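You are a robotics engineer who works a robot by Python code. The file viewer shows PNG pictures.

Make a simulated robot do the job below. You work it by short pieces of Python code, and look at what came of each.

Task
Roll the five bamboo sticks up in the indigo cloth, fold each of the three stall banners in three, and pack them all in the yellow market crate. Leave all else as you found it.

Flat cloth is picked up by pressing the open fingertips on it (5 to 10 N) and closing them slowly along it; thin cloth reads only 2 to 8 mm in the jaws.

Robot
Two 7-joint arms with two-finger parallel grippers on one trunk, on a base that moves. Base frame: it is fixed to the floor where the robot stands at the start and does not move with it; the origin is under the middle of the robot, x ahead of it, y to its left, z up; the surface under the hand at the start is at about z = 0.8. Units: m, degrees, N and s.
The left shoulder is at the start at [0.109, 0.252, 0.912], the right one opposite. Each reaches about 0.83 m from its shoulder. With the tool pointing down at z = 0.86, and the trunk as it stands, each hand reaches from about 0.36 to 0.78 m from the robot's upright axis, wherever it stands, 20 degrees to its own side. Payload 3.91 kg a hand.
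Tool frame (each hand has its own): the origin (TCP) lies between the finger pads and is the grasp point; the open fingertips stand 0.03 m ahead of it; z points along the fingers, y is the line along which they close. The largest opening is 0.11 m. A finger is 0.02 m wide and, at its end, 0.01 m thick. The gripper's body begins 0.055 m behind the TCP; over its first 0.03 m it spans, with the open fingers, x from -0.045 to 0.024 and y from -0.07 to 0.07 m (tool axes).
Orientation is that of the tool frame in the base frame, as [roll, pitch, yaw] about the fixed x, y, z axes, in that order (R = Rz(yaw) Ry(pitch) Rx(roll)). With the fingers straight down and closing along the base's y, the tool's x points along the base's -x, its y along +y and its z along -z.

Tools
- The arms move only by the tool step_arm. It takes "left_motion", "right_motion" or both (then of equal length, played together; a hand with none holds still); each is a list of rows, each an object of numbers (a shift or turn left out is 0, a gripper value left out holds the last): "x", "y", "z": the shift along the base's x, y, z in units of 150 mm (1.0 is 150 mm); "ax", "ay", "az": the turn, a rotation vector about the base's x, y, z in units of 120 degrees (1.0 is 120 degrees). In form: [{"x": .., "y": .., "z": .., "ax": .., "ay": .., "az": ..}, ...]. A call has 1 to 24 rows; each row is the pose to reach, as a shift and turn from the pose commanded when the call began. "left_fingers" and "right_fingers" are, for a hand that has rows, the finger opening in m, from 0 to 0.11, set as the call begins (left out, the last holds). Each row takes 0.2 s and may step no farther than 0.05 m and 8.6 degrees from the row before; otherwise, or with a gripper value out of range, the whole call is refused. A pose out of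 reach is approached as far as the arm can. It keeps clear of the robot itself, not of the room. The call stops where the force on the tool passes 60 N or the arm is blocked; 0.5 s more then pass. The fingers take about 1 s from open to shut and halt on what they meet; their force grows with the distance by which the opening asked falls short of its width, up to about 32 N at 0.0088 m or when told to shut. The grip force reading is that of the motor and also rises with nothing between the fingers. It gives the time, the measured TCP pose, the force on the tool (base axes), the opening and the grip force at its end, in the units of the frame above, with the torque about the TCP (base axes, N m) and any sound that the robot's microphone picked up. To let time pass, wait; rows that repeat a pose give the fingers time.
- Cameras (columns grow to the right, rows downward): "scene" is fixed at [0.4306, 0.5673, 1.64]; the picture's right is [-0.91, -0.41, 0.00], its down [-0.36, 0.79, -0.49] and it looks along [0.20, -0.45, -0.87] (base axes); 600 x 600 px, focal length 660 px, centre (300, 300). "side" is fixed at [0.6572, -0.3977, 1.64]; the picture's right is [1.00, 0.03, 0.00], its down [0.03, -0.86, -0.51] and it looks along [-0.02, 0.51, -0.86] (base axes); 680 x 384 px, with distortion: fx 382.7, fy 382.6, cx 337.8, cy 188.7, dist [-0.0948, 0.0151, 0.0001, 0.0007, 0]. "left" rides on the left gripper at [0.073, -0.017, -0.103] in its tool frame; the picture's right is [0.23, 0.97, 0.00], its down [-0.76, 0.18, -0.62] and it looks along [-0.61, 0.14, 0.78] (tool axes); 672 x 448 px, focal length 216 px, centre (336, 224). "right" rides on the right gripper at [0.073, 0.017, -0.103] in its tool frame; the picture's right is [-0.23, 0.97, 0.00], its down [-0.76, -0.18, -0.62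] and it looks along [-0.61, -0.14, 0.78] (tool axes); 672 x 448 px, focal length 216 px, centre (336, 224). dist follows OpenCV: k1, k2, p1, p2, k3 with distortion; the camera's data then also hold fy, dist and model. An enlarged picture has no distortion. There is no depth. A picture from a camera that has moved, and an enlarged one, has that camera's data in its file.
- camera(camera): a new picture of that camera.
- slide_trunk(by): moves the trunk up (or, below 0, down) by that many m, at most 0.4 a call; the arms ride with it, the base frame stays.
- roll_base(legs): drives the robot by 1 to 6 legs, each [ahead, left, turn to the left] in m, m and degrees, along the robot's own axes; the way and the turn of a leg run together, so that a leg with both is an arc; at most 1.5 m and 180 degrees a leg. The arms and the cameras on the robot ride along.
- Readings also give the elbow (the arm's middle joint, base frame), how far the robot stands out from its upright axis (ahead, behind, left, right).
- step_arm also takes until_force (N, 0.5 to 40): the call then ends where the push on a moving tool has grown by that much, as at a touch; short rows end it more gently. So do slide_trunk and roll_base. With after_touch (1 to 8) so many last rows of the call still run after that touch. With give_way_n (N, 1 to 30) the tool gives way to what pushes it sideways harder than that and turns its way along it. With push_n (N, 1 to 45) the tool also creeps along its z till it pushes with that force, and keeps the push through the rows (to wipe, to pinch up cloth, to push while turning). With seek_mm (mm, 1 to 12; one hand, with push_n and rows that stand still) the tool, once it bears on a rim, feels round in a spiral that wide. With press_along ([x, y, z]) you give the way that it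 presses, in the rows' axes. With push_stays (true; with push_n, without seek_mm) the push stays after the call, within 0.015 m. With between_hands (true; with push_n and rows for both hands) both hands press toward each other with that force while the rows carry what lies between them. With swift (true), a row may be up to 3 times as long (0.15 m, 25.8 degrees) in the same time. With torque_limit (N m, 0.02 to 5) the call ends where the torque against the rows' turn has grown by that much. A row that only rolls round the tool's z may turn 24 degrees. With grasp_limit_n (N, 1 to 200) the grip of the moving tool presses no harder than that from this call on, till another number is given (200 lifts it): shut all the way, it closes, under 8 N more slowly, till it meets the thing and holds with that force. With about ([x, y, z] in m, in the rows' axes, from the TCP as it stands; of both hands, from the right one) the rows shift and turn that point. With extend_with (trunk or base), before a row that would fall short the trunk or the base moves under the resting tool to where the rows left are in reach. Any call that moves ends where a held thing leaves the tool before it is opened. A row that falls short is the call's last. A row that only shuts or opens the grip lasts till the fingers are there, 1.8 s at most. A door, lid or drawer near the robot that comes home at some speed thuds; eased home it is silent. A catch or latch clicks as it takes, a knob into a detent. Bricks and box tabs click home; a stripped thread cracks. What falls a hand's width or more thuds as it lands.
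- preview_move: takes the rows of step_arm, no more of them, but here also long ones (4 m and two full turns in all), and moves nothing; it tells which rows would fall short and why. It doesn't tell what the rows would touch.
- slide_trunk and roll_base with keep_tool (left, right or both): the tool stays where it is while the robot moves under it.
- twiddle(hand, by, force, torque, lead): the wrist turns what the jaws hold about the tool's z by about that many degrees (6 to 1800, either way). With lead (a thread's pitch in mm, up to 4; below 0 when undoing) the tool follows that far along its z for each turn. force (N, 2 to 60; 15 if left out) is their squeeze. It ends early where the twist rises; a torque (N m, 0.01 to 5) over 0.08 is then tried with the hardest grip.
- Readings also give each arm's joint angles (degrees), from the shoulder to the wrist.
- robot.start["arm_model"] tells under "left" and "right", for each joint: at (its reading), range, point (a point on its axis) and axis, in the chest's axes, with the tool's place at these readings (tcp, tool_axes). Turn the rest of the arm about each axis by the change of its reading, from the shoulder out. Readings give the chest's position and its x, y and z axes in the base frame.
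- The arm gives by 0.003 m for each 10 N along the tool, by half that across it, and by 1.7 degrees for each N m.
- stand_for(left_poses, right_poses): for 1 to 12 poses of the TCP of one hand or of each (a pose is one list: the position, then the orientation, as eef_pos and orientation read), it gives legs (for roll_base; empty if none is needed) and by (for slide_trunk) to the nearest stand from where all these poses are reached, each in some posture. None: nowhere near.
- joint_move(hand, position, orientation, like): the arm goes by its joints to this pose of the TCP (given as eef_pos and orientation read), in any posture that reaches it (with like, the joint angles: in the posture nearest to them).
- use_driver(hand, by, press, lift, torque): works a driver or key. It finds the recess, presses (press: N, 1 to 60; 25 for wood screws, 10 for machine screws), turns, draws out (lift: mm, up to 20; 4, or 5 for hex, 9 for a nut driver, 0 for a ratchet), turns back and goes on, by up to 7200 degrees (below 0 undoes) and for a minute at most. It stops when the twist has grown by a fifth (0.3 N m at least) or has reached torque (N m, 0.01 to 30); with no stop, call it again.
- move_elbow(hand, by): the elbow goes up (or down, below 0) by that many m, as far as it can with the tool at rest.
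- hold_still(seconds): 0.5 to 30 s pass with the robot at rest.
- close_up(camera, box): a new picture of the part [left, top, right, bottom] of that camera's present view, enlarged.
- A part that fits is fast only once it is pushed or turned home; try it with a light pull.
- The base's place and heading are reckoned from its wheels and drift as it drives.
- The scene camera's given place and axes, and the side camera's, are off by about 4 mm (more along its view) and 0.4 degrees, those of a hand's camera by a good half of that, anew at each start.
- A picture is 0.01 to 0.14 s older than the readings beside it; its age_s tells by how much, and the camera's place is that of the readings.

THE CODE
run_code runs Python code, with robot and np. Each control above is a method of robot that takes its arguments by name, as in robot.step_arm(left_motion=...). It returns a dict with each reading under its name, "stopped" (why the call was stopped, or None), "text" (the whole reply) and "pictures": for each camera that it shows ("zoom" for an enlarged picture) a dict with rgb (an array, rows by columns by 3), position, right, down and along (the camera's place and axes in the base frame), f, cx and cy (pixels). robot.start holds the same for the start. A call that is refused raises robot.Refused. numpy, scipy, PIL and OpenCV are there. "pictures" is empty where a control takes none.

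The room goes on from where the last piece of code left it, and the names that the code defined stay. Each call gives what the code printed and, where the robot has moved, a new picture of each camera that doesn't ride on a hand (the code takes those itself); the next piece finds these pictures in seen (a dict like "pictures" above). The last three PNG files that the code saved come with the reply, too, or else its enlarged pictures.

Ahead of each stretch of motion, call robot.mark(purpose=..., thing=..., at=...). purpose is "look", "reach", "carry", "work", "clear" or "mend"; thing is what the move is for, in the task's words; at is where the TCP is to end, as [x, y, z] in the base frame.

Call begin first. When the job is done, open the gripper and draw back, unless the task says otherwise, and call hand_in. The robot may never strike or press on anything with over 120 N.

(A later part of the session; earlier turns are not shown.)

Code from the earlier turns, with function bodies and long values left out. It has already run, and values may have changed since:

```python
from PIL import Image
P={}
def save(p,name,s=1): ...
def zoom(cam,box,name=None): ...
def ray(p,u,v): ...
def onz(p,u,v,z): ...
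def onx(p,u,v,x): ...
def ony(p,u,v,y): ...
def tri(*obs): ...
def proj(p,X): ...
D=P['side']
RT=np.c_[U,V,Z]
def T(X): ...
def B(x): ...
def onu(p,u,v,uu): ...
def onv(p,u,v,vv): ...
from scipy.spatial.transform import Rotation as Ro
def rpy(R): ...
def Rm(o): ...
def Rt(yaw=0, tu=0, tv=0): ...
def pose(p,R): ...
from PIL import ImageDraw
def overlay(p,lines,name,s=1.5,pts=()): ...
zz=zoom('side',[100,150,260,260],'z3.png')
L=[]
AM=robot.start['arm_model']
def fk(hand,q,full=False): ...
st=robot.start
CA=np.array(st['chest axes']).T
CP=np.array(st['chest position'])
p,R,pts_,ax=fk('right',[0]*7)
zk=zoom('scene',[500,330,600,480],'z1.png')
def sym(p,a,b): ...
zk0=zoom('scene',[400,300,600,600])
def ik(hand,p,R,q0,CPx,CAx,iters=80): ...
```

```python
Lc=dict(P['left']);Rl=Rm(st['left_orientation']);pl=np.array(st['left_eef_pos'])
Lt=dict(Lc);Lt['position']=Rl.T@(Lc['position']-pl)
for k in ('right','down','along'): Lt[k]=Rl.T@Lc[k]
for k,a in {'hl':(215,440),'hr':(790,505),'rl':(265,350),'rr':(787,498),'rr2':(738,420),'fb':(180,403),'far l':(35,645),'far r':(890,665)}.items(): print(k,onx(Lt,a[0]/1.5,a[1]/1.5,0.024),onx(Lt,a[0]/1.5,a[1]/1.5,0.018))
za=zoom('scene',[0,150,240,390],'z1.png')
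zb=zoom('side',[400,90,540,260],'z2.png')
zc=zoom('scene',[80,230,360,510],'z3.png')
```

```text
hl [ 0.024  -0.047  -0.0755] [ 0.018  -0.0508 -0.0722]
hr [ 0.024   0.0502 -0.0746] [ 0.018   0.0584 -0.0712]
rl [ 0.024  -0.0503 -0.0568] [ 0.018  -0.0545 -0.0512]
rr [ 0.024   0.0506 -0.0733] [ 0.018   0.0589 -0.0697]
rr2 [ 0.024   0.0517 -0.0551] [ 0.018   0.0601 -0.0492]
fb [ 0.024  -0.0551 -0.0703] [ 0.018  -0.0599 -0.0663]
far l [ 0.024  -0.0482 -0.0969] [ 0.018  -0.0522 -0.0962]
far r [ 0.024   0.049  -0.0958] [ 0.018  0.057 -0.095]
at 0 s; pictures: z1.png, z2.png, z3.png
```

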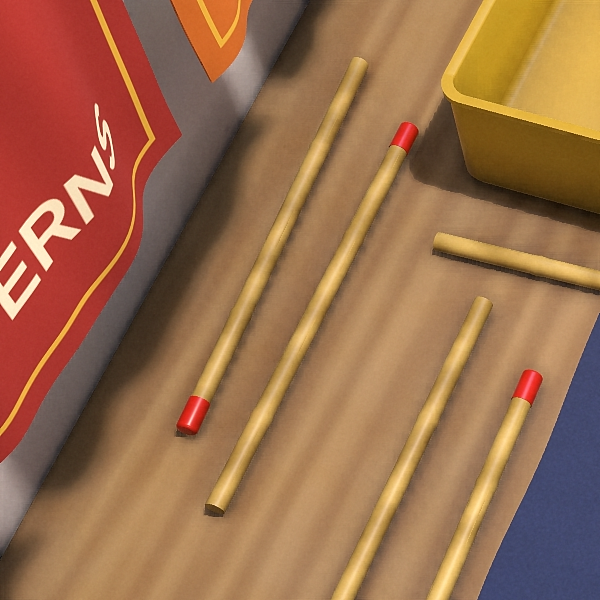

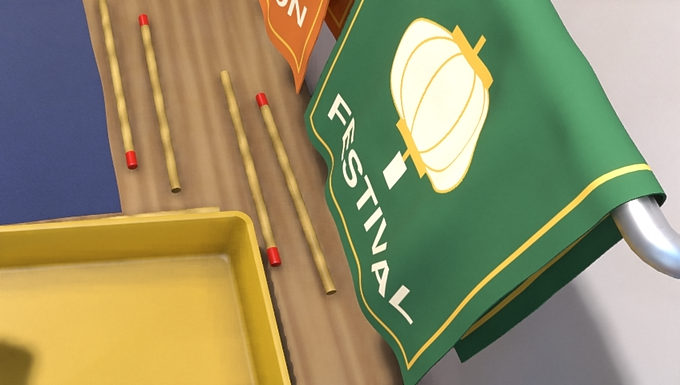

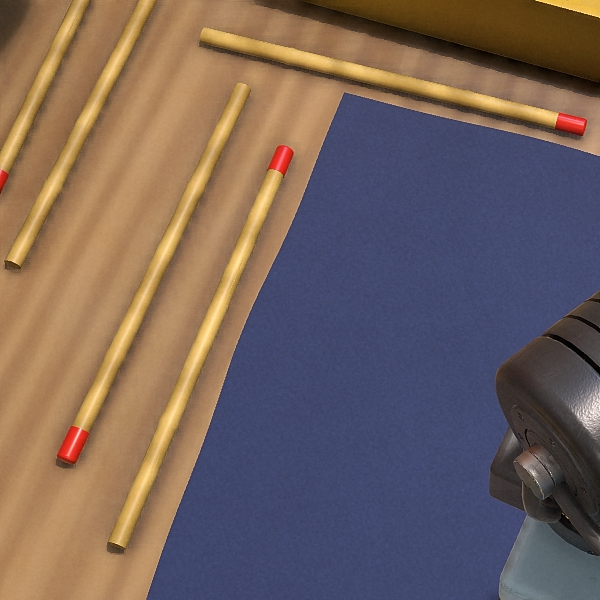

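```python
ends={'A':[(zc,117,545),(zc,286,149)],'B':[(zc,67,459),(zc,244,85)],'C':[(za,215,508),(za,411,125)],'D':[(za,187,429),(za,359,60)],'E':[(zc,201,37),(zc,586,127)]}
ends2={'A':[(D,731/2,172/2),(zb,132,167)],'B':[(zb,143,16),(zb,176,190)],'C':[(zb,224,72),(zb,275,264)],'D':[(zb,261,95),(zb,331,292)]}
for k in ends:
    a,b=[T(onz(*e,0.806)) for e in ends[k]]
    s=f'{k} scene {a} {b} len {np.linalg.norm(a-b):.3f} c {(a+b)/2} ang {np.degrees(np.arctan2(*(a-b)[1::-1])):.1f}'
    print(s)
    if k in ends2:
        a,b=[T(onz(*e,0.806)) for e in ends2[k]]
        print(f'  side {a} {b} len {np.linalg.norm(a-b):.3f} c {(a+b)/2} ang {np.degrees(np.arctan2(*(a-b)[1::-1])):.1f}')
print('wall',T(onz(za,0,555,0.8)),T(onz(za,300,10,0.8)),T(onz(za,120,330,0.8)))
print('floor things',onz(D,40,135,0),onz(D,18,135,0.15),onz(D,25,75,0),onz(D,0,210,0.4))
print('stick width',np.linalg.norm(onz(zc,272,165,0.806)-onz(zc,289,172,0.806)))
def chest(bu,bv,hd,cp=None,ca=None):
    cp=np.array([0.0896,0,0.925]) if cp is None else cp; ca=CA if ca is None else ca
    Rz=Ro.from_euler('z',8.2+hd,degrees=True).as_matrix()
    return B([bu,bv,0])+Rz@cp,Rz@ca
for stance in [(0.10,0.25,22),(0.10,0.22,25),(0.09,0.2,30)]:
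    cp,ca=chest(*stance);print(stance)
    q=st['right_joint angles']
    for nm,p,R in [('E',[0.71,0.003,0.832],Rt(0)),('put',[0.512,0.204,0.835],Rt(-90)),('A',[0.767,0.217,0.832],Rt(-90)),('B',[0.813,0.177,0.832],Rt(-90)),('C',[0.9,0.067,0.832],Rt(-90,5)),('D',[0.943,0.025,0.832],Rt(-88,10))]:
        q,e=ik('right',B(p),R,q,cp,ca,200);pts_=fk('right',q)[2]@ca.T+cp
        print(' ',nm,q.round(0),round(e,4),'elbow',T(pts_[3]),'wrist',T(pts_[5]))
```

```text
A scene [0.7638 0.3582 0.806 ] [0.7591 0.0796 0.806 ] len 0.279 c [0.7614 0.2189 0.806 ] ang 89.0
  side [0.7729 0.3579 0.806 ] [0.7649 0.0726 0.806 ] len 0.285 c [0.7689 0.2152 0.806 ] ang 88.4
B scene [0.8131 0.3188 0.806 ] [0.8046 0.0394 0.806 ] len 0.280 c [0.8088 0.1791 0.806 ] ang 88.3
  side [0.8207 0.3158 0.806 ] [0.8112 0.0342 0.806 ] len 0.282 c [0.816 0.175 0.806] ang 88.1
C scene [0.9001 0.2094 0.806 ] [ 0.8957 -0.0702  0.806 ] len 0.280 c [0.8979 0.0696 0.806 ] ang 89.1
  side [0.9079 0.2066 0.806 ] [ 0.9027 -0.0757  0.806 ] len 0.282 c [0.9053 0.0655 0.806 ] ang 89.0
D scene [0.9368 0.1685 0.806 ] [ 0.9481 -0.1105  0.806 ] len 0.279 c [0.9424 0.029  0.806 ] ang 92.3
  side [0.9462 0.164  0.806 ] [ 0.9553 -0.1167  0.806 ] len 0.281 c [0.9508 0.0236 0.806 ] ang 91.9
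E scene [0.8481 0.0101 0.806 ] [0.5679 0.0065 0.806 ] len 0.280 c [0.708  0.0083 0.806 ] ang 0.7
wall [1.0045 0.2662 0.8   ] [ 1.006 -0.144  0.8  ] [1.0072 0.1164 0.8   ]
floor things [-1.1211  0.8861  0.    ] [-1.0927  0.7679  0.15  ] [-1.4818  1.3904  0.    ] [-0.6934  0.1997  0.4   ]
stick width 0.012955966404137457
(0.1, 0.25, 22)
  E [ 149.   78.  -93.  105.  -82.  104. -130.] 0.0001 elbow [ 0.4972 -0.206   0.9423] wrist [0.7099 0.0031 1.022 ]
  put [156.  53. -93. 138. -66.  91.  16.] 0.0 elbow [ 0.572  -0.0982  1.0086] wrist [0.512  0.2041 1.0249]
  A [148.  43. -97.  85. -78.  96. -27.] 0.0 elbow [ 0.6028 -0.0416  0.9851] wrist [0.767  0.2171 1.0219]
  B [147.  44. -98.  74. -80.  97. -38.] 0.0001 elbow [ 0.6026 -0.0451  0.981 ] wrist [0.813  0.1771 1.0219]
  C [146.  45. -99.  52. -85.  94. -62.] 0.0001 elbow [ 0.6021 -0.0509  0.9741] wrist [0.8834 0.0671 1.0212]
  D [144.  41. -98.  35. -87.  89. -77.] 0.0 elbow [ 0.6098 -0.0277  0.9706] wrist [0.91   0.0251 1.019 ]
(0.1, 0.22, 25)
  E [ 150.   80.  -93.  108.  -81.  105. -126.] 0.0002 elbow [ 0.5135 -0.2207  0.9403] wrist [0.7098 0.0031 1.022 ]
  put [157.  51. -93. 137. -66.  90.  20.] 0.0 elbow [ 0.5924 -0.0937  1.013 ] wrist [0.512  0.2041 1.0249]
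  A [148.  44. -98.  85. -78.  96. -24.] 0.0 elbow [ 0.6159 -0.0496  0.986 ] wrist [0.767  0.2171 1.0219]
  B [147.  45. -98.  76. -80.  97. -35.] 0.0001 elbow [ 0.615  -0.0563  0.9816] wrist [0.813  0.1771 1.0219]
  C [147.  48. -99.  56. -85.  94. -58.] 0.0 elbow [ 0.6116 -0.0715  0.9744] wrist [0.8834 0.0671 1.0212]
  D [145.  46. -99.  43. -88.  89. -71.] 0.0 elbow [ 0.6166 -0.058   0.9713] wrist [0.91   0.0251 1.019 ]
(0.09, 0.2, 30)
  E [ 151.   85.  -93.  109.  -82.  106. -124.] 0.0 elbow [ 0.5196 -0.2226  0.9318] wrist [0.71   0.003  1.0219]
  put [157.  55. -93. 137. -66.  92.  22.] 0.0 elbow [ 0.6026 -0.0903  1.0049] wrist [0.512  0.2041 1.0249]
  A [148.  49. -97.  87. -79.  97. -23.] 0.0 elbow [ 0.622  -0.0523  0.981 ] wrist [0.767  0.2171 1.0219]
  B [148.  51. -98.  77. -81.  97. -33.] 0.0001 elbow [ 0.6206 -0.0601  0.977 ] wrist [0.813  0.1771 1.0219]
  C [147.  54. -99.  58. -87.  95. -56.] 0.0 elbow [ 0.6159 -0.0783  0.9707] wrist [0.8834 0.0671 1.0212]
  D [146.  52. -99.  46. -89.  90. -69.] 0.0002 elbow [ 0.6198 -0.0679  0.9688] wrist [0.9098 0.0251 1.019 ]
at 0 s; pictures: none, as the robot has not moved
```

```python
for stance in [(0.10,-0.06,-20),(0.10,0.0,-24),(0.09,-0.08,-24)]:
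    cp,ca=chest(*stance);print(stance)
    q=st['left_joint angles']
    for nm,p,R in [('E',[0.71,0.003,0.832],Rt(0)),('put',[0.512,0.204,0.835],Rt(-90)),('A',[0.767,0.217,0.832],Rt(-90)),('B',[0.813,0.177,0.832],Rt(-90)),('C',[0.9,0.067,0.832],Rt(-90,5)),('D',[0.943,0.025,0.832],Rt(-88,10))]:
        q,e=ik('left',B(p),R,q,cp,ca,200);pts_=fk('left',q)[2]@ca.T+cp
        print(' ',nm,q.round(0),round(e,4),'elbow',T(pts_[3]),'wrist',T(pts_[5]),'sh',T(pts_[1]))
def rows_abs(p0,R0_,poses):
    out=[]
    for p,R in poses:
        d=(np.asarray(p)-p0)/0.15;w=Ro.from_matrix(R@R0_.T).as_rotvec(degrees=True)/120
        out.append(dict(x=float(d[0]),y=float(d[1]),z=float(d[2]),ax=float(w[0]),ay=float(w[1]),az=float(w[2])))
    return out
r=robot.preview_move(left_motion=rows_abs(np.array(st['left_eef_pos']),Rm(st['left_orientation']),[(B([0.6,0.25,0.95]),Rt(-45)),(B([0.767,0.217,0.84]),Rt(-90))]))
print(r['text']);print(r.keys())
```

```text
(0.1, -0.06, -20)
  E [  1. 146.  35.  99. 129. -69.  57.] 0.0 elbow [0.5313 0.2363 1.1164] wrist [0.7101 0.003  1.022 ] sh [0.2847 0.141  0.912 ]
  put [   5.   82.   68.  143.  112. -114.  -19.] 0.0012 elbow [0.3958 0.4552 0.8884] wrist [0.512 0.204 1.025] sh [0.2847 0.141  0.912 ]
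  A [ -9. 113.  55.  89. 104. -94. -53.] 0.0 elbow [0.505  0.378  0.9956] wrist [0.767 0.217 1.022] sh [0.2847 0.141  0.912 ]
  B [-15. 124.  56.  76. 109. -90. -56.] 0.0002 elbow [0.5433 0.3272 1.0126] wrist [0.8129 0.177  1.022 ] sh [0.2847 0.141  0.912 ]
  C [-32. 146.  71.  46. 104. -89. -60.] 0.0037 elbow [0.6042 0.1978 0.9918] wrist [0.8839 0.0706 1.021 ] sh [0.2847 0.141  0.912 ]
  D [-40. 146.  90.  30.  87. -91. -62.] 0.1222 elbow [0.6109 0.1938 0.9614] wrist [0.9107 0.141  1.0124] sh [0.2847 0.141  0.912 ]
(0.1, 0.0, -24)
  E [ -2. 146.  40.  98. 127. -70.  64.] 0.0002 elbow [0.559  0.2579 1.1089] wrist [0.7102 0.0032 1.022 ] sh [0.2982 0.1876 0.912 ]
  put [  35.   86.   38.  143.  116. -111.   -6.] 0.0201 elbow [0.4548 0.4827 0.9041] wrist [0.5289 0.2117 1.0318] sh [0.2982 0.1876 0.912 ]
  A [  9. 119.  30.  94. 114. -83. -49.] 0.0 elbow [0.5189 0.3988 1.0476] wrist [0.767 0.217 1.022] sh [0.2982 0.1876 0.912 ]
  B [ -2. 130.  34.  81. 121. -80. -53.] 0.0 elbow [0.555  0.3422 1.0598] wrist [0.813 0.177 1.022] sh [0.2982 0.1876 0.912 ]
  C [-29. 146.  65.  49. 109. -87. -54.] 0.0021 elbow [0.6178 0.2244 1.0025] wrist [0.8839 0.0691 1.0211] sh [0.2982 0.1876 0.912 ]
  D [-40. 146.  90.  32.  86. -91. -57.] 0.1155 elbow [0.6274 0.2176 0.9617] wrist [0.9201 0.1342 1.013 ] sh [0.2982 0.1876 0.912 ]
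(0.09, -0.08, -24)
  E [  6. 137.  31. 102. 125. -71.  57.] 0.0 elbow [0.5277 0.2377 1.1054] wrist [0.7101 0.003  1.022 ] sh [0.2882 0.1076 0.912 ]
  put [ -28.   72.  100.  142.  111. -114.  -28.] 0.0002 elbow [0.3566 0.434  0.8899] wrist [0.512 0.204 1.025] sh [0.2882 0.1076 0.912 ]
  A [ -34.  102.   91.   88.   93. -106.  -56.] 0.0001 elbow [0.5062 0.3596 0.9384] wrist [0.7669 0.217  1.0219] sh [0.2882 0.1076 0.912 ]
  B [ -36.  113.   90.   76.   92. -103.  -57.] 0.0001 elbow [0.547  0.3158 0.9492] wrist [0.8129 0.177  1.0219] sh [0.2882 0.1076 0.912 ]
  C [-38. 136.  89.  50.  89. -96. -60.] 0.0001 elbow [0.6073 0.1926 0.9634] wrist [0.8833 0.067  1.0212] sh [0.2882 0.1076 0.912 ]
  D [-39. 146.  90.  29.  86. -91. -65.] 0.0454 elbow [0.6171 0.1377 0.9634] wrist [0.9131 0.068  1.0164] sh [0.2882 0.1076 0.912 ]
left hand would fall short: row 2 (row 2: joint 2 at its end (1 is at the shoulder); short by 0.055 m and 13.0 degrees; another posture of the arm reaches the last pose; with extend_with the robot looks for a place from which the rows are in reach)
dict_keys(['stopped', 'text', 'left hand would fall short', 'pictures'])
at 0 s; pictures: scene, side
```

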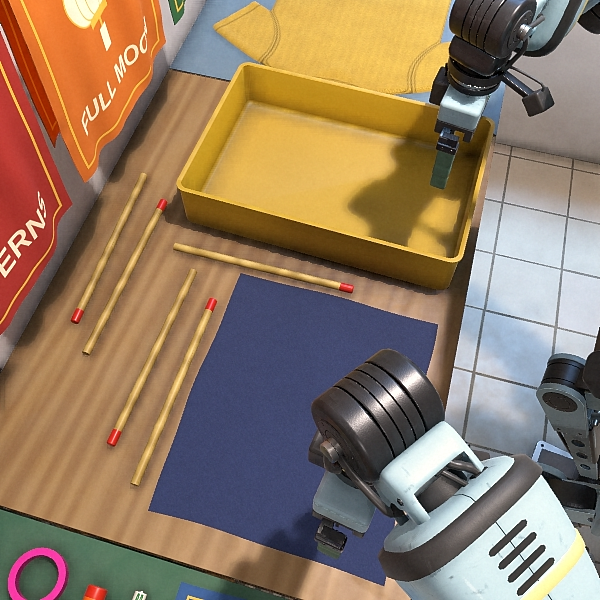

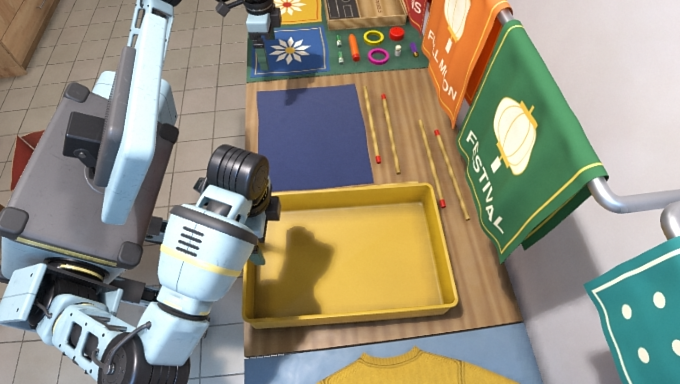

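```python
last=dict(st)
def upd(r):
    for k,v in r.items():
        if k not in('pictures',): last[k]=v
    return r
def leg_to(u,v,hd):
    x,y,h=last['robot x, y, heading']
    tgt=B([u,v,0]);th=np.radians(8.2+hd-h)
    d=Ro.from_euler('z',-h,degrees=True).as_matrix()@(tgt-np.array([x,y,0]))
    if abs(th)>1e-3:
        M=np.array([[np.sin(th),-(1-np.cos(th))],[1-np.cos(th),np.sin(th)]])/th
        a=np.linalg.solve(M,d[:2])
    else: a=d[:2]
    return [float(a[0]),float(a[1]),float(np.degrees(th))]
def show():
    for h in('left','right'):
        R=RT.T@Rm(last[h+'_orientation'])
        print(h,'tcp',T(last[h+'_eef_pos']),'z',R[:,2].round(2),'y',R[:,1].round(2),'w',last[h+'_gripper_width'],'gf',last[h+'_grip_force'],'F',T(last[h+'_force']).round(1),'\n    elbow',T(last[h+'_elbow']).round(3),'q',last[h+'_joint angles'])
    x,y,h=last['robot x, y, heading'];print('base',T([x,y,0])[:2],round(h-8.2,1),'chest',T(last['chest position']),'t',last['t'],'stopped',last['stopped'])
lg=leg_to(0.10,0.27,25);print(lg)
robot.mark(purpose='reach',thing='bamboo sticks',at=[float(x) for x in B([0.587,0.399,0.98])])
r=upd(robot.roll_base(legs=[lg]))
print(r['text']);show()
```

```text
[0.13648663966051527, 0.25667757579419564, 33.2]
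t: 3.1
left_eef_pos: [0.206, 0.8692, 1.0095]
left_orientation: [179.9, 0.2, -146.9]
left_force: [0.1, -0.1, 0.1]
left_wrist_torque: [0.01, 0.01, 0.01]
left_gripper_width: 0.1101
left_grip_force: 0.0
left_joint angles: [29.5, 125.6, 35.2, 97.4, 128.3, -103.0, 26.3]
left_elbow: [-0.0851, 0.8111, 1.1108]
right_eef_pos: [0.5161, 0.4868, 0.9801]
right_orientation: [179.9, 0.3, -146.2]
right_force: [0.2, 0.0, 0.2]
right_wrist_torque: [0.0, 0.03, 0.01]
right_gripper_width: 0.1101
right_grip_force: 0.0
right_joint angles: [160.2, 23.8, -84.3, 90.8, -61.9, 105.9, -107.9]
right_elbow: [0.5701, 0.1991, 1.0708]
trunk travel left (down, up): [-0.173, 0.341]
robot x, y, heading: [0.0557, 0.2892, 33.2]
stands out: [0.54, 0.32, 0.59, 0.43]
chest position: [0.1313, 0.3393, 0.925]
chest axes: [[0.6345, 0.4184, -0.6499], [-0.5503, 0.835, 0.0003], [0.5428, 0.3575, 0.76]]
left tcp [0.3279 0.8309 1.0095] z [ 0.  0. -1.] y [-0.42  0.91  0.  ] w 0.1101 gf 0.0 F [ 0.1 -0.1  0.1] 
    elbow [0.031 0.815 1.111] q [29.5, 125.6, 35.2, 97.4, 128.3, -103.0, 26.3]
right tcp [0.5803 0.4082 0.9801] z [ 0.  0. -1.] y [-0.43  0.9   0.  ] w 0.1101 gf 0.0 F [ 0.2 -0.   0.2] 
    elbow [0.593 0.116 1.071] q [160.2, 23.8, -84.3, 90.8, -61.9, 105.9, -107.9]
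base [0.0964 0.2783] 25.0 chest [0.1784 0.3171 0.925 ] t 3.1 stopped None
at 3 s; pictures: scene, side
```

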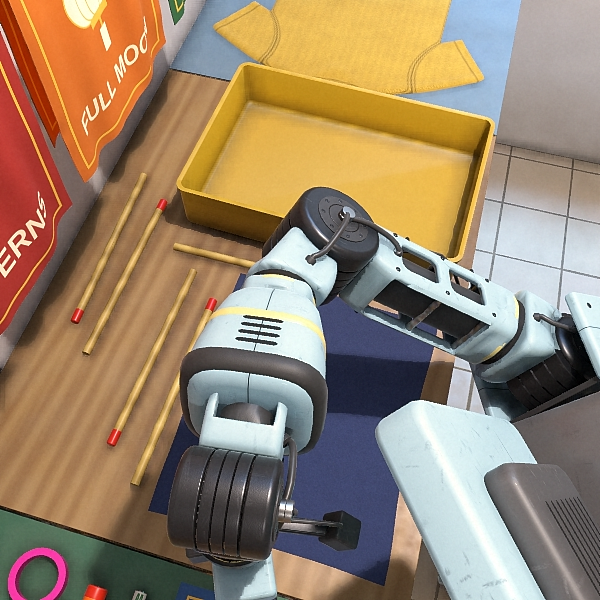

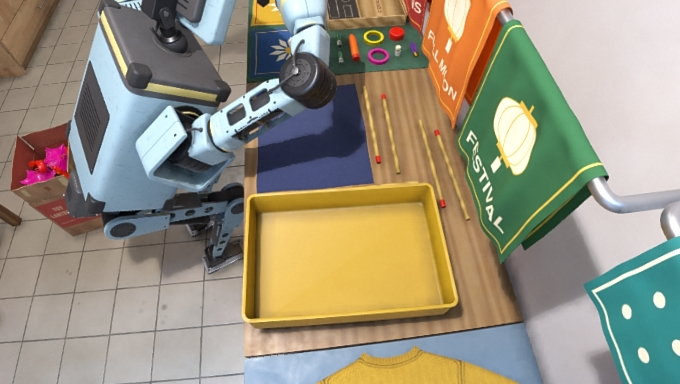

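```python
z1=zoom('side',[0,100,300,300],'z1.png')
def cam(c,name=None,s=1.5):
    p=robot.camera(camera=c)['pictures'][c]
    if name: save(p,name,s)
    return p
pl=cam('left','z2.png');pr=cam('right','z3.png')
print(T(onz(D,207,273,0)),T(onz(D,60,232,0)),T(onz(D,100,228,0)))
```

```text
[0.0718 0.111  0.    ] [-0.6829  0.3877  0.    ] [-0.4759  0.3893 -0.    ]
at 3 s; pictures: z1.png, z2.png, z3.png
```

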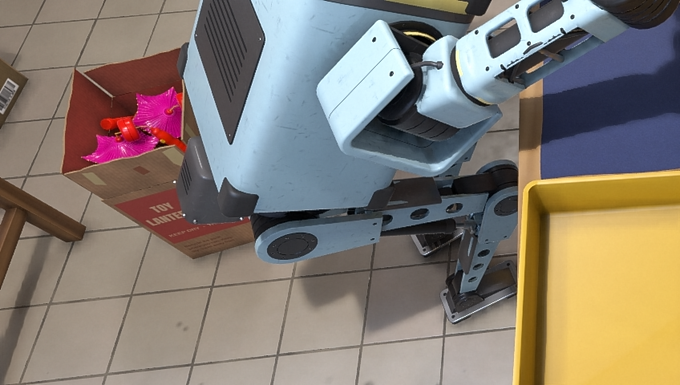

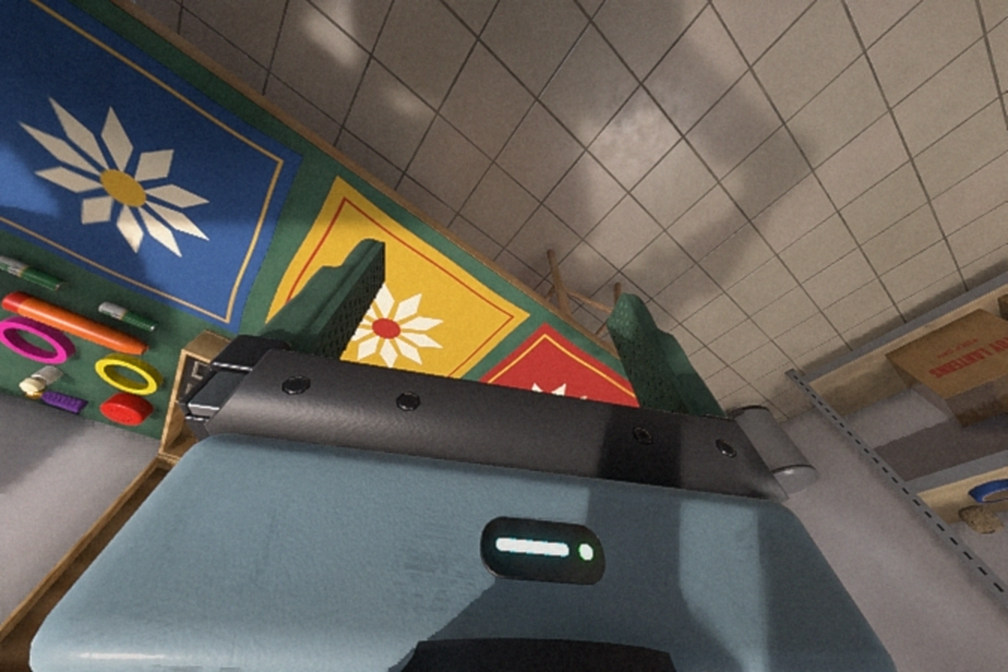

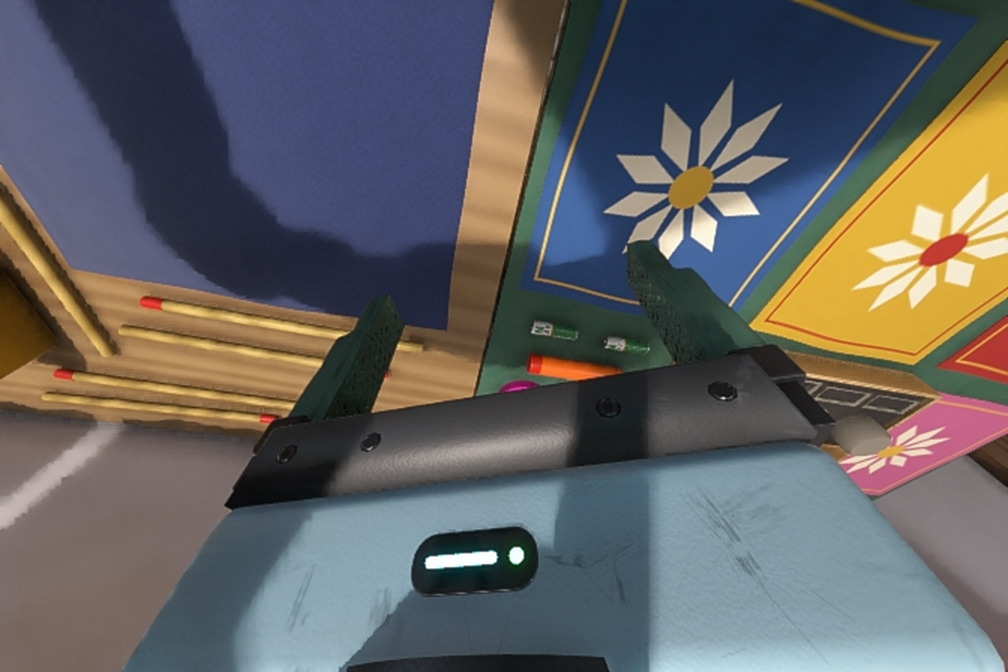

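```python
for k,a,z in [('c1',(447,329),0.8),('c2',(72,271),0.8),('A red',(141,301),0.806),('A plain',(421,348),0.806),('B plain',(119,330),0.806),('C red',(55,374),0.806),('E plain',(111,354),0.806)]: print(k,T(onz(pr,a[0]/1.5,a[1]/1.5,z)))
from scipy.interpolate import PchipInterpolator,CubicSpline
from scipy.spatial.transform import Slerp,RotationSpline
def cur(h): return np.array(last[h+'_eef_pos']),Rm(last[h+'_orientation'])
def curT(h): return T(last[h+'_eef_pos'])
def dense(h,wps,start=None,smooth=True,N=400):
    # wps: list of (table pos, R); returns dense path and its cost parameter
    p0,R0_=cur(h) if start is None else start
    ps=[p0]+[B(p) for p,R in wps];Rs=[R0_]+[R for p,R in wps]
    return ps,Rs
def plan(paths,step=0.035,astep=7.0,smooth=True,ease=True,n=None):
    # paths: {hand:[(table pos,R),...]} with equal numbers of waypoints
    D_={h:dense(h,w) for h,w in paths.items()}
    m=len(next(iter(paths.values())))
    seg=np.zeros(m)
    for h,(ps,Rs) in D_.items():
        for i in range(m):
            seg[i]=max(seg[i],np.linalg.norm(ps[i+1]-ps[i])/step,np.degrees(Ro.from_matrix(Rs[i+1]@Rs[i].T).magnitude())/astep,0.05)
    s=np.r_[0,np.cumsum(seg)];ss=np.linspace(0,s[-1],600);F={}
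    cost=np.zeros(599)
    for h,(ps,Rs) in D_.items():
        pt=np.array([T(p) for p in ps])
        pp=PchipInterpolator(s,pt)(ss) if smooth else np.c_[[np.interp(ss,s,pt[:,k]) for k in range(3)]].T
        rr=Slerp(s,Ro.from_matrix(np.array(Rs)))(np.clip(ss,0,s[-1]))
        F[h]=(pp,rr)
        cost=np.maximum(cost,np.maximum(np.linalg.norm(np.diff(pp,axis=0),axis=1)/step,np.degrees((rr[1:]*rr[:-1].inv()).magnitude())/astep))
    c=np.r_[0,np.cumsum(cost+1e-9)]
    if n is None: n=max(1,int(np.ceil(c[-1]+(0.9 if ease and c[-1]>1.5 else 0))))
    w=np.ones(n)
    if ease and n>=3: w[0]=0.6;w[-1]=0.5
    cc=np.cumsum(w)/w.sum()*c[-1];idx=np.clip(np.searchsorted(c,cc),0,599);idx[-1]=599
    return {h:[(B(F[h][0][i]),F[h][1][int(i)].as_matrix()) for i in idx] for h in F}
def run(PL,fingers=None,preview=False,**kw):
    n=len(next(iter(PL.values())));k=int(np.ceil(n/24));b=np.linspace(0,n,k+1).astype(int);r=None
    base={h:cur(h) for h in PL}
    for j in range(k):
        a={h+'_motion':rows_abs(*base[h],PL[h][b[j]:b[j+1]]) for h in PL}
        if preview:
            a={h+'_motion':rows_abs(*cur(h),[PL[h][i] for i in np.unique(np.linspace(0,n-1,min(n,24)).astype(int))]) for h in PL}
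            r=robot.preview_move(**a);print('preview',n,r['text']);return r
        if fingers and j==0:
            for h,f in fingers.items(): a[h+'_fingers']=f
        r=upd(robot.step_arm(**a,**kw))
        extra=[l for l in r['text'].split('\n') if not any(l.startswith(x) for x in('t:','left_','right_','trunk tr','robot x','stands','chest'))]
        if extra: print(*extra,sep='\n')
        if r['stopped']: break
        base={h:PL[h][b[j+1]-1] for h in PL}
    return r
def go(paths,fingers=None,preview=False,step=0.035,astep=7.0,smooth=True,n=None,**kw):
    return run(plan(paths,step,astep,smooth,n=n),fingers,preview,**kw)
def mark(purpose,thing,at): robot.mark(purpose=purpose,thing=thing,at=[round(float(x),4) for x in B(at)])
go({'right':[([0.69,0.06,0.93],Rt(5)),([0.708,0.008,0.88],Rt(0.7)),([0.708,0.008,0.833],Rt(0.7))]},preview=True)
```

```text
c1 [0.731  0.3779 0.8   ]
c2 [0.7381 0.0196 0.8   ]
A red [0.7567 0.075  0.806 ]
A plain [0.7595 0.3526 0.806 ]
B plain [0.8031 0.0351 0.806 ]
C red [ 0.8951 -0.0731  0.806 ]
E plain [0.8442 0.0088 0.806 ]
preview 16 every row is in reach
at 3 s; pictures: scene, side
```

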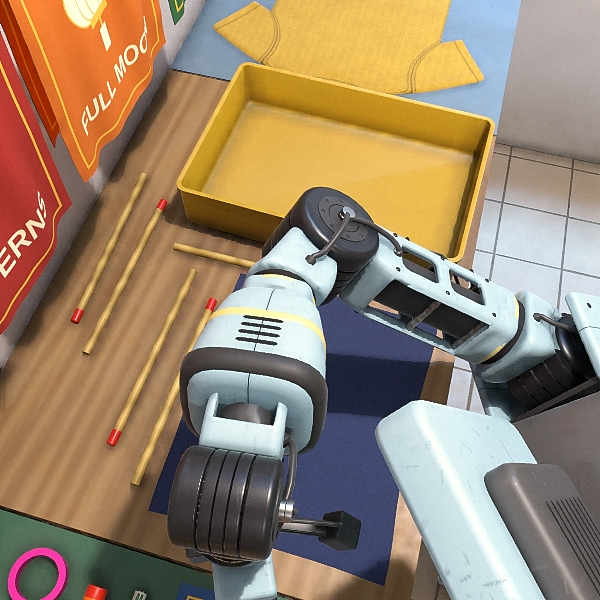

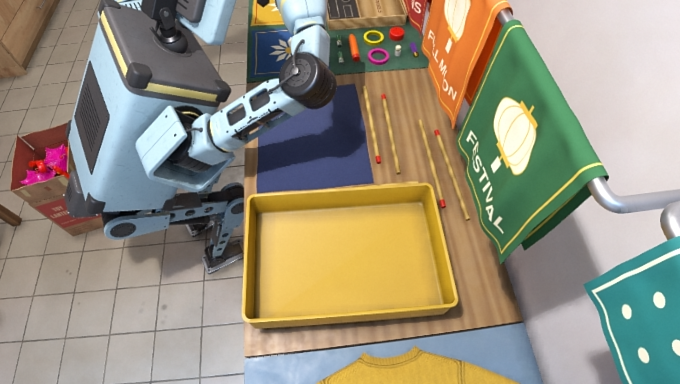

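```python
RE=Rt(0.7,0,-5)
mark('reach','bamboo stick',[0.706,0.009,0.833])
go({'right':[([0.68,0.10,0.945],Rt(8,0,-3)),([0.706,0.015,0.885],RE)]},fingers={'right':0.034},step=0.045)
show()
pr=cam('right','z1.png')
```

```text
right hand out of reach, approached as far as the arm can: row 8 (row 8: joint 1, 6 at its end (1 is at the shoulder); short by 0.019 m and 1.0 degrees)
right joints allow a turn about the tool's z of: [290.0, -40.0]
left tcp [0.3275 0.8321 1.009 ] z [ 0.  0. -1.] y [-0.42  0.91  0.  ] w 0.1101 gf 0.1 F [-0.1  0.1  0.1] 
    elbow [0.031 0.815 1.111] q [29.5, 125.6, 35.2, 97.3, 128.3, -103.0, 26.3]
right tcp [0.6751 0.1181 0.9472] z [ 0.   -0.05 -1.  ] y [-0.16  0.99 -0.05] w 0.0345 gf 0.1 F [0.1 0.1 0. ] 
    elbow [ 0.539 -0.117  1.006] q [168.8, 67.1, -97.1, 104.8, -68.8, 115.5, -123.3]
base [0.0963 0.2787] 25.0 chest [0.1786 0.3179 0.9247] t 5.1 stopped None
at 5 s; pictures: scene, side, z1.png
```

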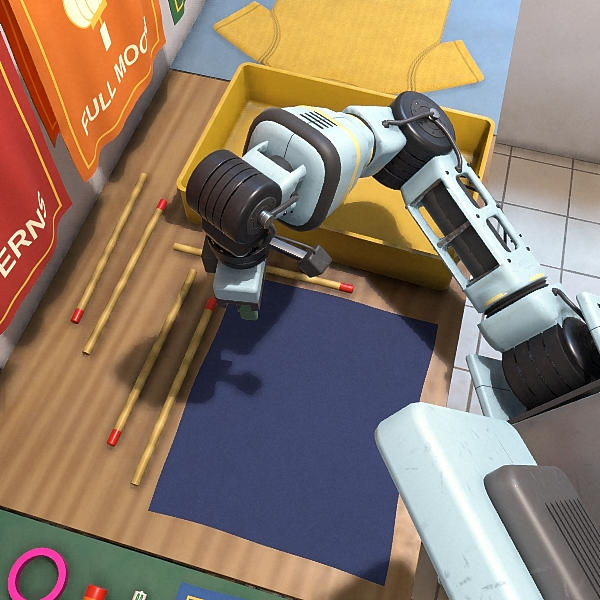

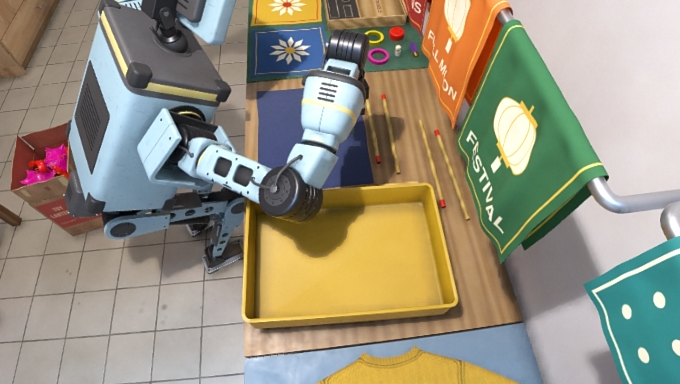

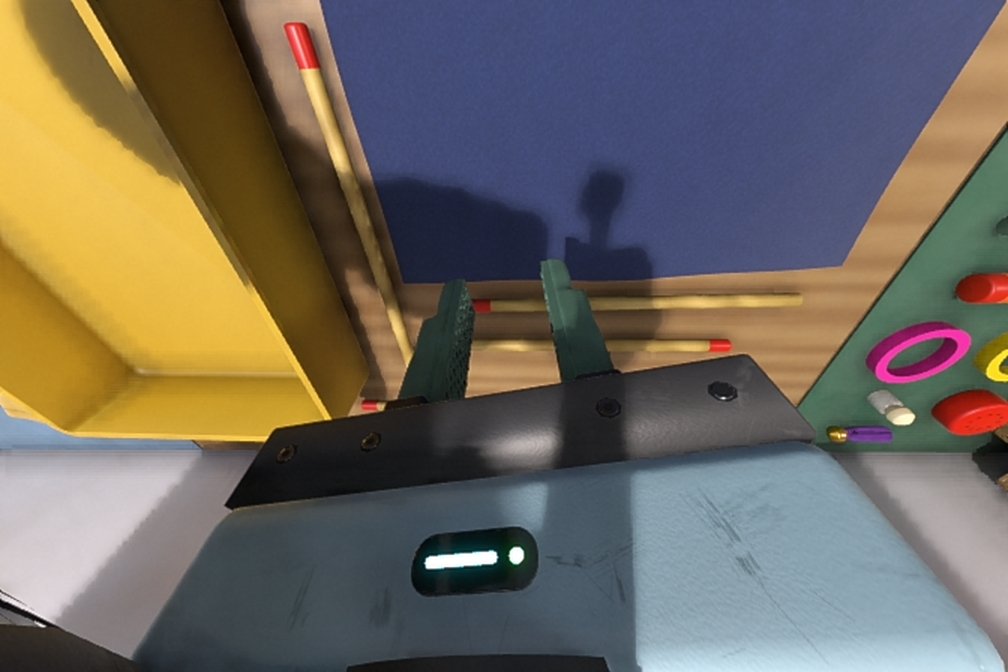

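```python
for k,a,z in [('c1',(843,265),0.8),('c2',(403,283),0.8),('E red',(295,23),0.806),('E pt',(408,356),0.806),('A plain',(802,299),0.806),('A pt',(490,306),0.806),('B red',(731,345),0.806),('B pt',(480,346),0.806),('rim',(330,418),0.878),('rim2',(88,0),0.878)]: print(k,T(onz(pr,a[0]/1.5,a[1]/1.5,z)))
go({'right':[([0.695,0.065,0.895],Rt(3,0,-4)),([0.706,0.012,0.865],RE)]},preview=True)
go({'right':[([0.695,0.065,0.895],Rt(3,0,-4)),([0.706,0.012,0.865],RE),([0.706,0.008,0.835],RE)]},preview=True)
```

```text
c1 [0.7344 0.3779 0.8   ]
c2 [0.7366 0.0164 0.8   ]
E red [0.5686 0.0013 0.806 ]
E pt [0.8185 0.0016 0.806 ]
A plain [0.7617 0.3565 0.806 ]
A pt [0.7597 0.0926 0.806 ]
B red [0.8115 0.3172 0.806 ]
B pt [0.8068 0.0782 0.806 ]
rim [ 0.8263 -0.0512  0.878 ]
rim2 [ 0.5656 -0.0404  0.878 ]
preview 5 every row is in reach
preview 6 every row is in reach
at 5 s; pictures: scene, side
```

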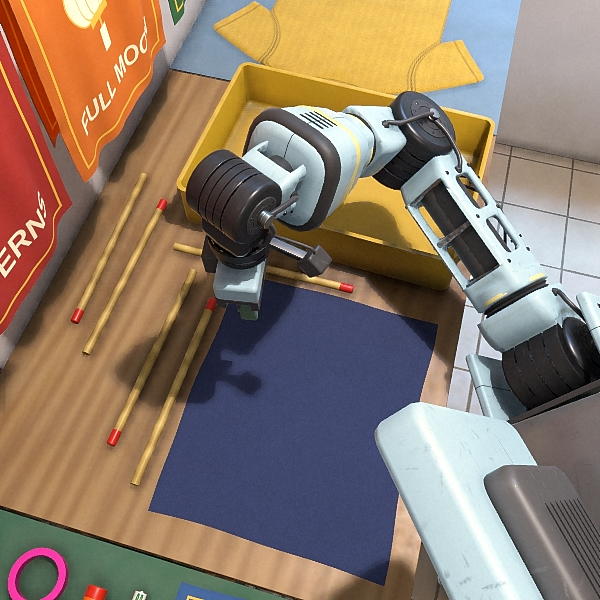

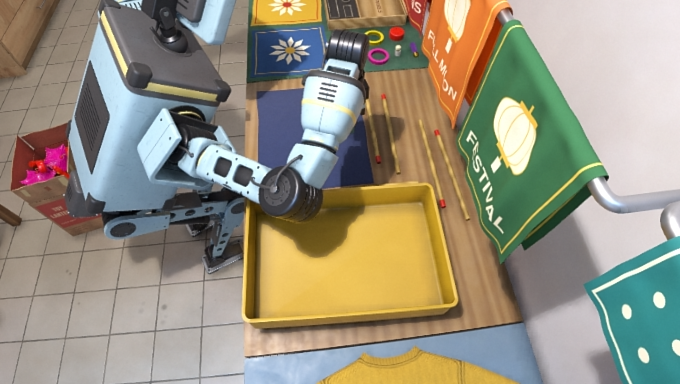

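```python
RE=Rt(0.2,0,-3)
def gop(paths,**kw):
    k={a:kw[a] for a in('step','astep','smooth','n') if a in kw}
    r=go(paths,preview=True,**k)
    if 'every row is in reach' not in r['text']: raise RuntimeError('not in reach')
    return go(paths,**kw)
gop({'right':[([0.695,0.062,0.895],Rt(3,0,-3)),([0.708,0.004,0.856],RE)]},fingers={'right':0.027})
show()
pr=cam('right','z1.png')
```

```text
preview 6 every row is in reach
right joints allow a turn about the tool's z of: [300.0, -40.0]
the right upper arm leant on something, up to 72 N
hardest press of base, trunk or arm so far: 72 N
stops so far: 1
stopped in row 6 (right hand): the arm was blocked (upper arm on something outside); the commanded pose is now the measured one
left tcp [0.3263 0.8318 1.0095] z [ 0.  0. -1.] y [-0.42  0.91  0.  ] w 0.1101 gf 0.0 F [ 0.3 -0.   0.1] 
    elbow [0.031 0.815 1.111] q [29.6, 125.6, 35.1, 97.4, 128.3, -103.1, 26.3]
right tcp [0.7044 0.0274 0.871 ] z [ 0.   -0.05 -1.  ] y [-0.02  1.   -0.05] w 0.0273 gf 0.1 F [-0.5 -0.1  0.4] 
    elbow [ 0.504 -0.167  0.943] q [152.8, 81.3, -88.6, 105.5, -82.3, 113.8, -130.6]
base [0.096  0.2787] 25.0 chest [0.1777 0.3178 0.9245] t 7.5 stopped stopped in row 6 (right hand): the arm was blocked (upper arm on something outside); the commanded pose is now the measured one
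at 8 s; hardest press of base, trunk or arm so far: 72 N; pictures: scene, side, z1.png
```

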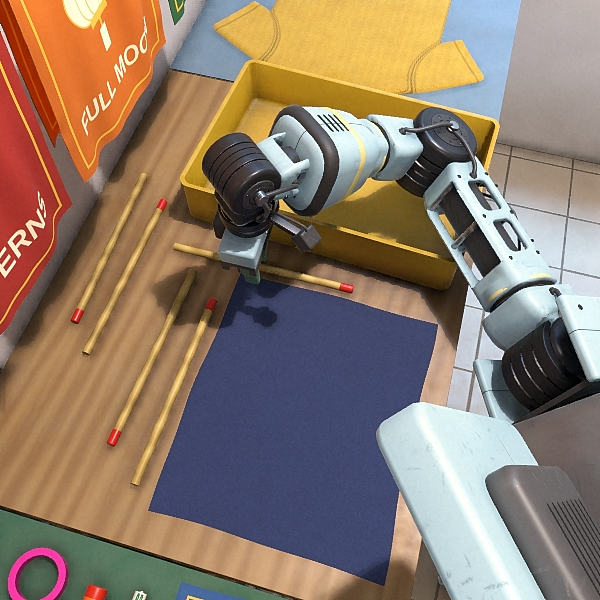

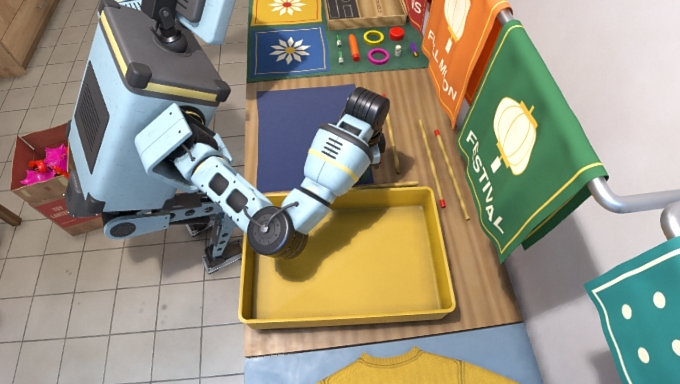

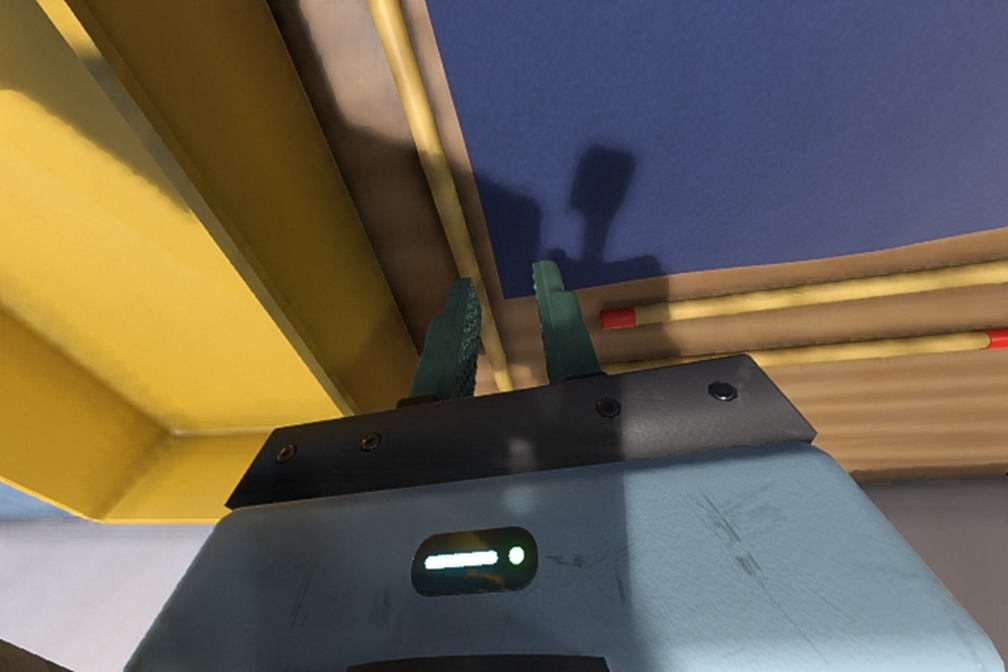

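```python
mark('mend','elbow off the crate rim',curT('right'))
r=upd(robot.move_elbow(hand='right',by=0.07));print(r['text']);show()
```

```text
t: 8.3
left_eef_pos: [0.2054, 0.8693, 1.0107]
left_orientation: [180.0, 0.2, -146.8]
left_force: [0.0, 0.0, 0.0]
left_wrist_torque: [0.01, -0.01, 0.01]
left_gripper_width: 0.1101
left_grip_force: 0.0
left_joint angles: [29.5, 125.7, 35.2, 97.3, 128.4, -103.0, 26.3]
left_elbow: [-0.0849, 0.8107, 1.112]
right_eef_pos: [0.6943, 0.1282, 0.8708]
right_orientation: [-177.0, 0.1, -170.6]
right_force: [0.1, 0.2, 0.0]
right_wrist_torque: [-0.02, 0.02, 0.0]
right_gripper_width: 0.0273
right_grip_force: 0.0
right_joint angles: [157.3, 81.2, -93.9, 105.5, -81.8, 112.9, -130.8]
right_elbow: [0.522, -0.093, 0.947]
right hand out of reach, approached as far as the arm can: row 1
the right upper arm leant on something, up to 18 N
trunk travel left (down, up): [-0.174, 0.341]
robot x, y, heading: [0.0557, 0.2896, 33.2]
stands out: [0.5, 0.32, 0.59, 0.64]
chest position: [0.131, 0.3398, 0.9257]
chest axes: [[0.6348, 0.4187, -0.6493], [-0.5506, 0.8348, 0.0], [0.542, 0.3576, 0.7605]]
hardest press of base, trunk or arm so far: 72 N
stops so far: 1
left tcp [0.3273 0.8311 1.0107] z [ 0.  0. -1.] y [-0.42  0.91  0.  ] w 0.1101 gf 0.0 F [0. 0. 0.] 
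    elbow [0.032 0.815 1.112] q [29.5, 125.7, 35.2, 97.3, 128.4, -103.0, 26.3]
right tcp [0.7055 0.0279 0.8708] z [ 0.   -0.05 -1.  ] y [-0.02  1.   -0.05] w 0.0273 gf 0.0 F [0.1 0.2 0. ] 
    elbow [ 0.503 -0.167  0.947] q [157.3, 81.2, -93.9, 105.5, -81.8, 112.9, -130.8]
base [0.0964 0.2787] 25.0 chest [0.1781 0.3176 0.9257] t 8.3 stopped None
at 8 s; hardest press of base, trunk or arm so far: 72 N; pictures: scene, side
```

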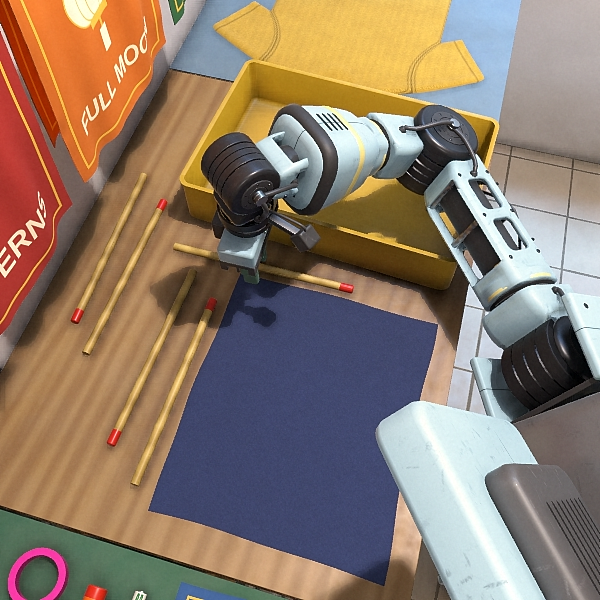

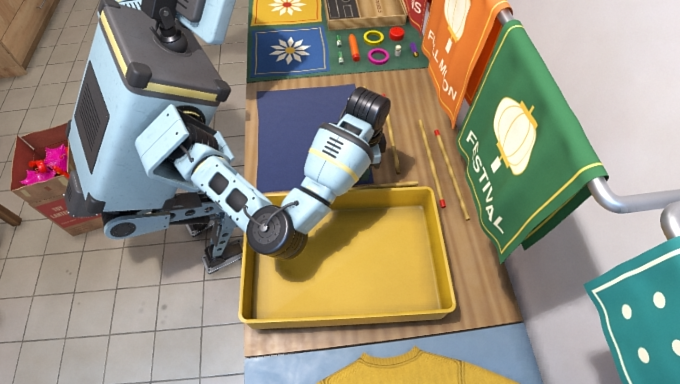

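```python
mark('mend','arm clear of the crate',curT('right')+[0,0,0.12])
r=upd(robot.slide_trunk(by=0.12));print(r['text']);show()
z1=zoom('side',[0,100,300,300],'z1.png')
```

```text
t: 10.3
left_eef_pos: [0.206, 0.8698, 1.129]
left_orientation: [180.0, 0.0, -146.8]
left_force: [-0.1, 0.1, 0.3]
left_wrist_torque: [-0.01, -0.01, 0.01]
left_gripper_width: 0.1101
left_grip_force: 0.1
left_joint angles: [19.8, 130.4, 32.8, 92.0, 130.1, -99.9, 22.3]
left_elbow: [-0.084, 0.791, 1.2469]
right_eef_pos: [0.6943, 0.1279, 0.989]
right_orientation: [-177.1, 0.1, -170.5]
right_force: [0.0, 0.0, 0.1]
right_wrist_torque: [0.01, 0.0, 0.0]
right_gripper_width: 0.0273
right_grip_force: 0.1
right_joint angles: [132.7, 77.0, -74.7, 100.4, -85.6, 115.1, -132.0]
right_elbow: [0.5189, -0.0869, 1.056]
trunk travel left (down, up): [-0.294, 0.221]
robot x, y, heading: [0.0557, 0.2896, 33.2]
stands out: [0.5, 0.32, 0.57, 0.64]
chest position: [0.1078, 0.3244, 1.0436]
chest axes: [[0.6922, 0.4565, -0.5589], [-0.5505, 0.8348, 0.0], [0.4666, 0.3077, 0.8292]]
hardest press of base, trunk or arm so far: 72 N
stops so far: 1
left tcp [0.328  0.8315 1.129 ] z [-0.  0. -1.] y [-0.42  0.91  0.  ] w 0.1101 gf 0.1 F [-0.1  0.1  0.3] 
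    elbow [0.03  0.795 1.247] q [19.8, 130.4, 32.8, 92.0, 130.1, -99.9, 22.3]
right tcp [0.7054 0.0276 0.989 ] z [ 0.   -0.05 -1.  ] y [-0.02  1.   -0.05] w 0.0273 gf 0.1 F [0.  0.  0.1] 
    elbow [ 0.501 -0.16   1.056] q [132.7, 77.0, -74.7, 100.4, -85.6, 115.1, -132.0]
base [0.0964 0.2787] 25.0 chest [0.153  0.3057 1.0436] t 10.3 stopped None
at 10 s; hardest press of base, trunk or arm so far: 72 N; pictures: scene, side, z1.png
```

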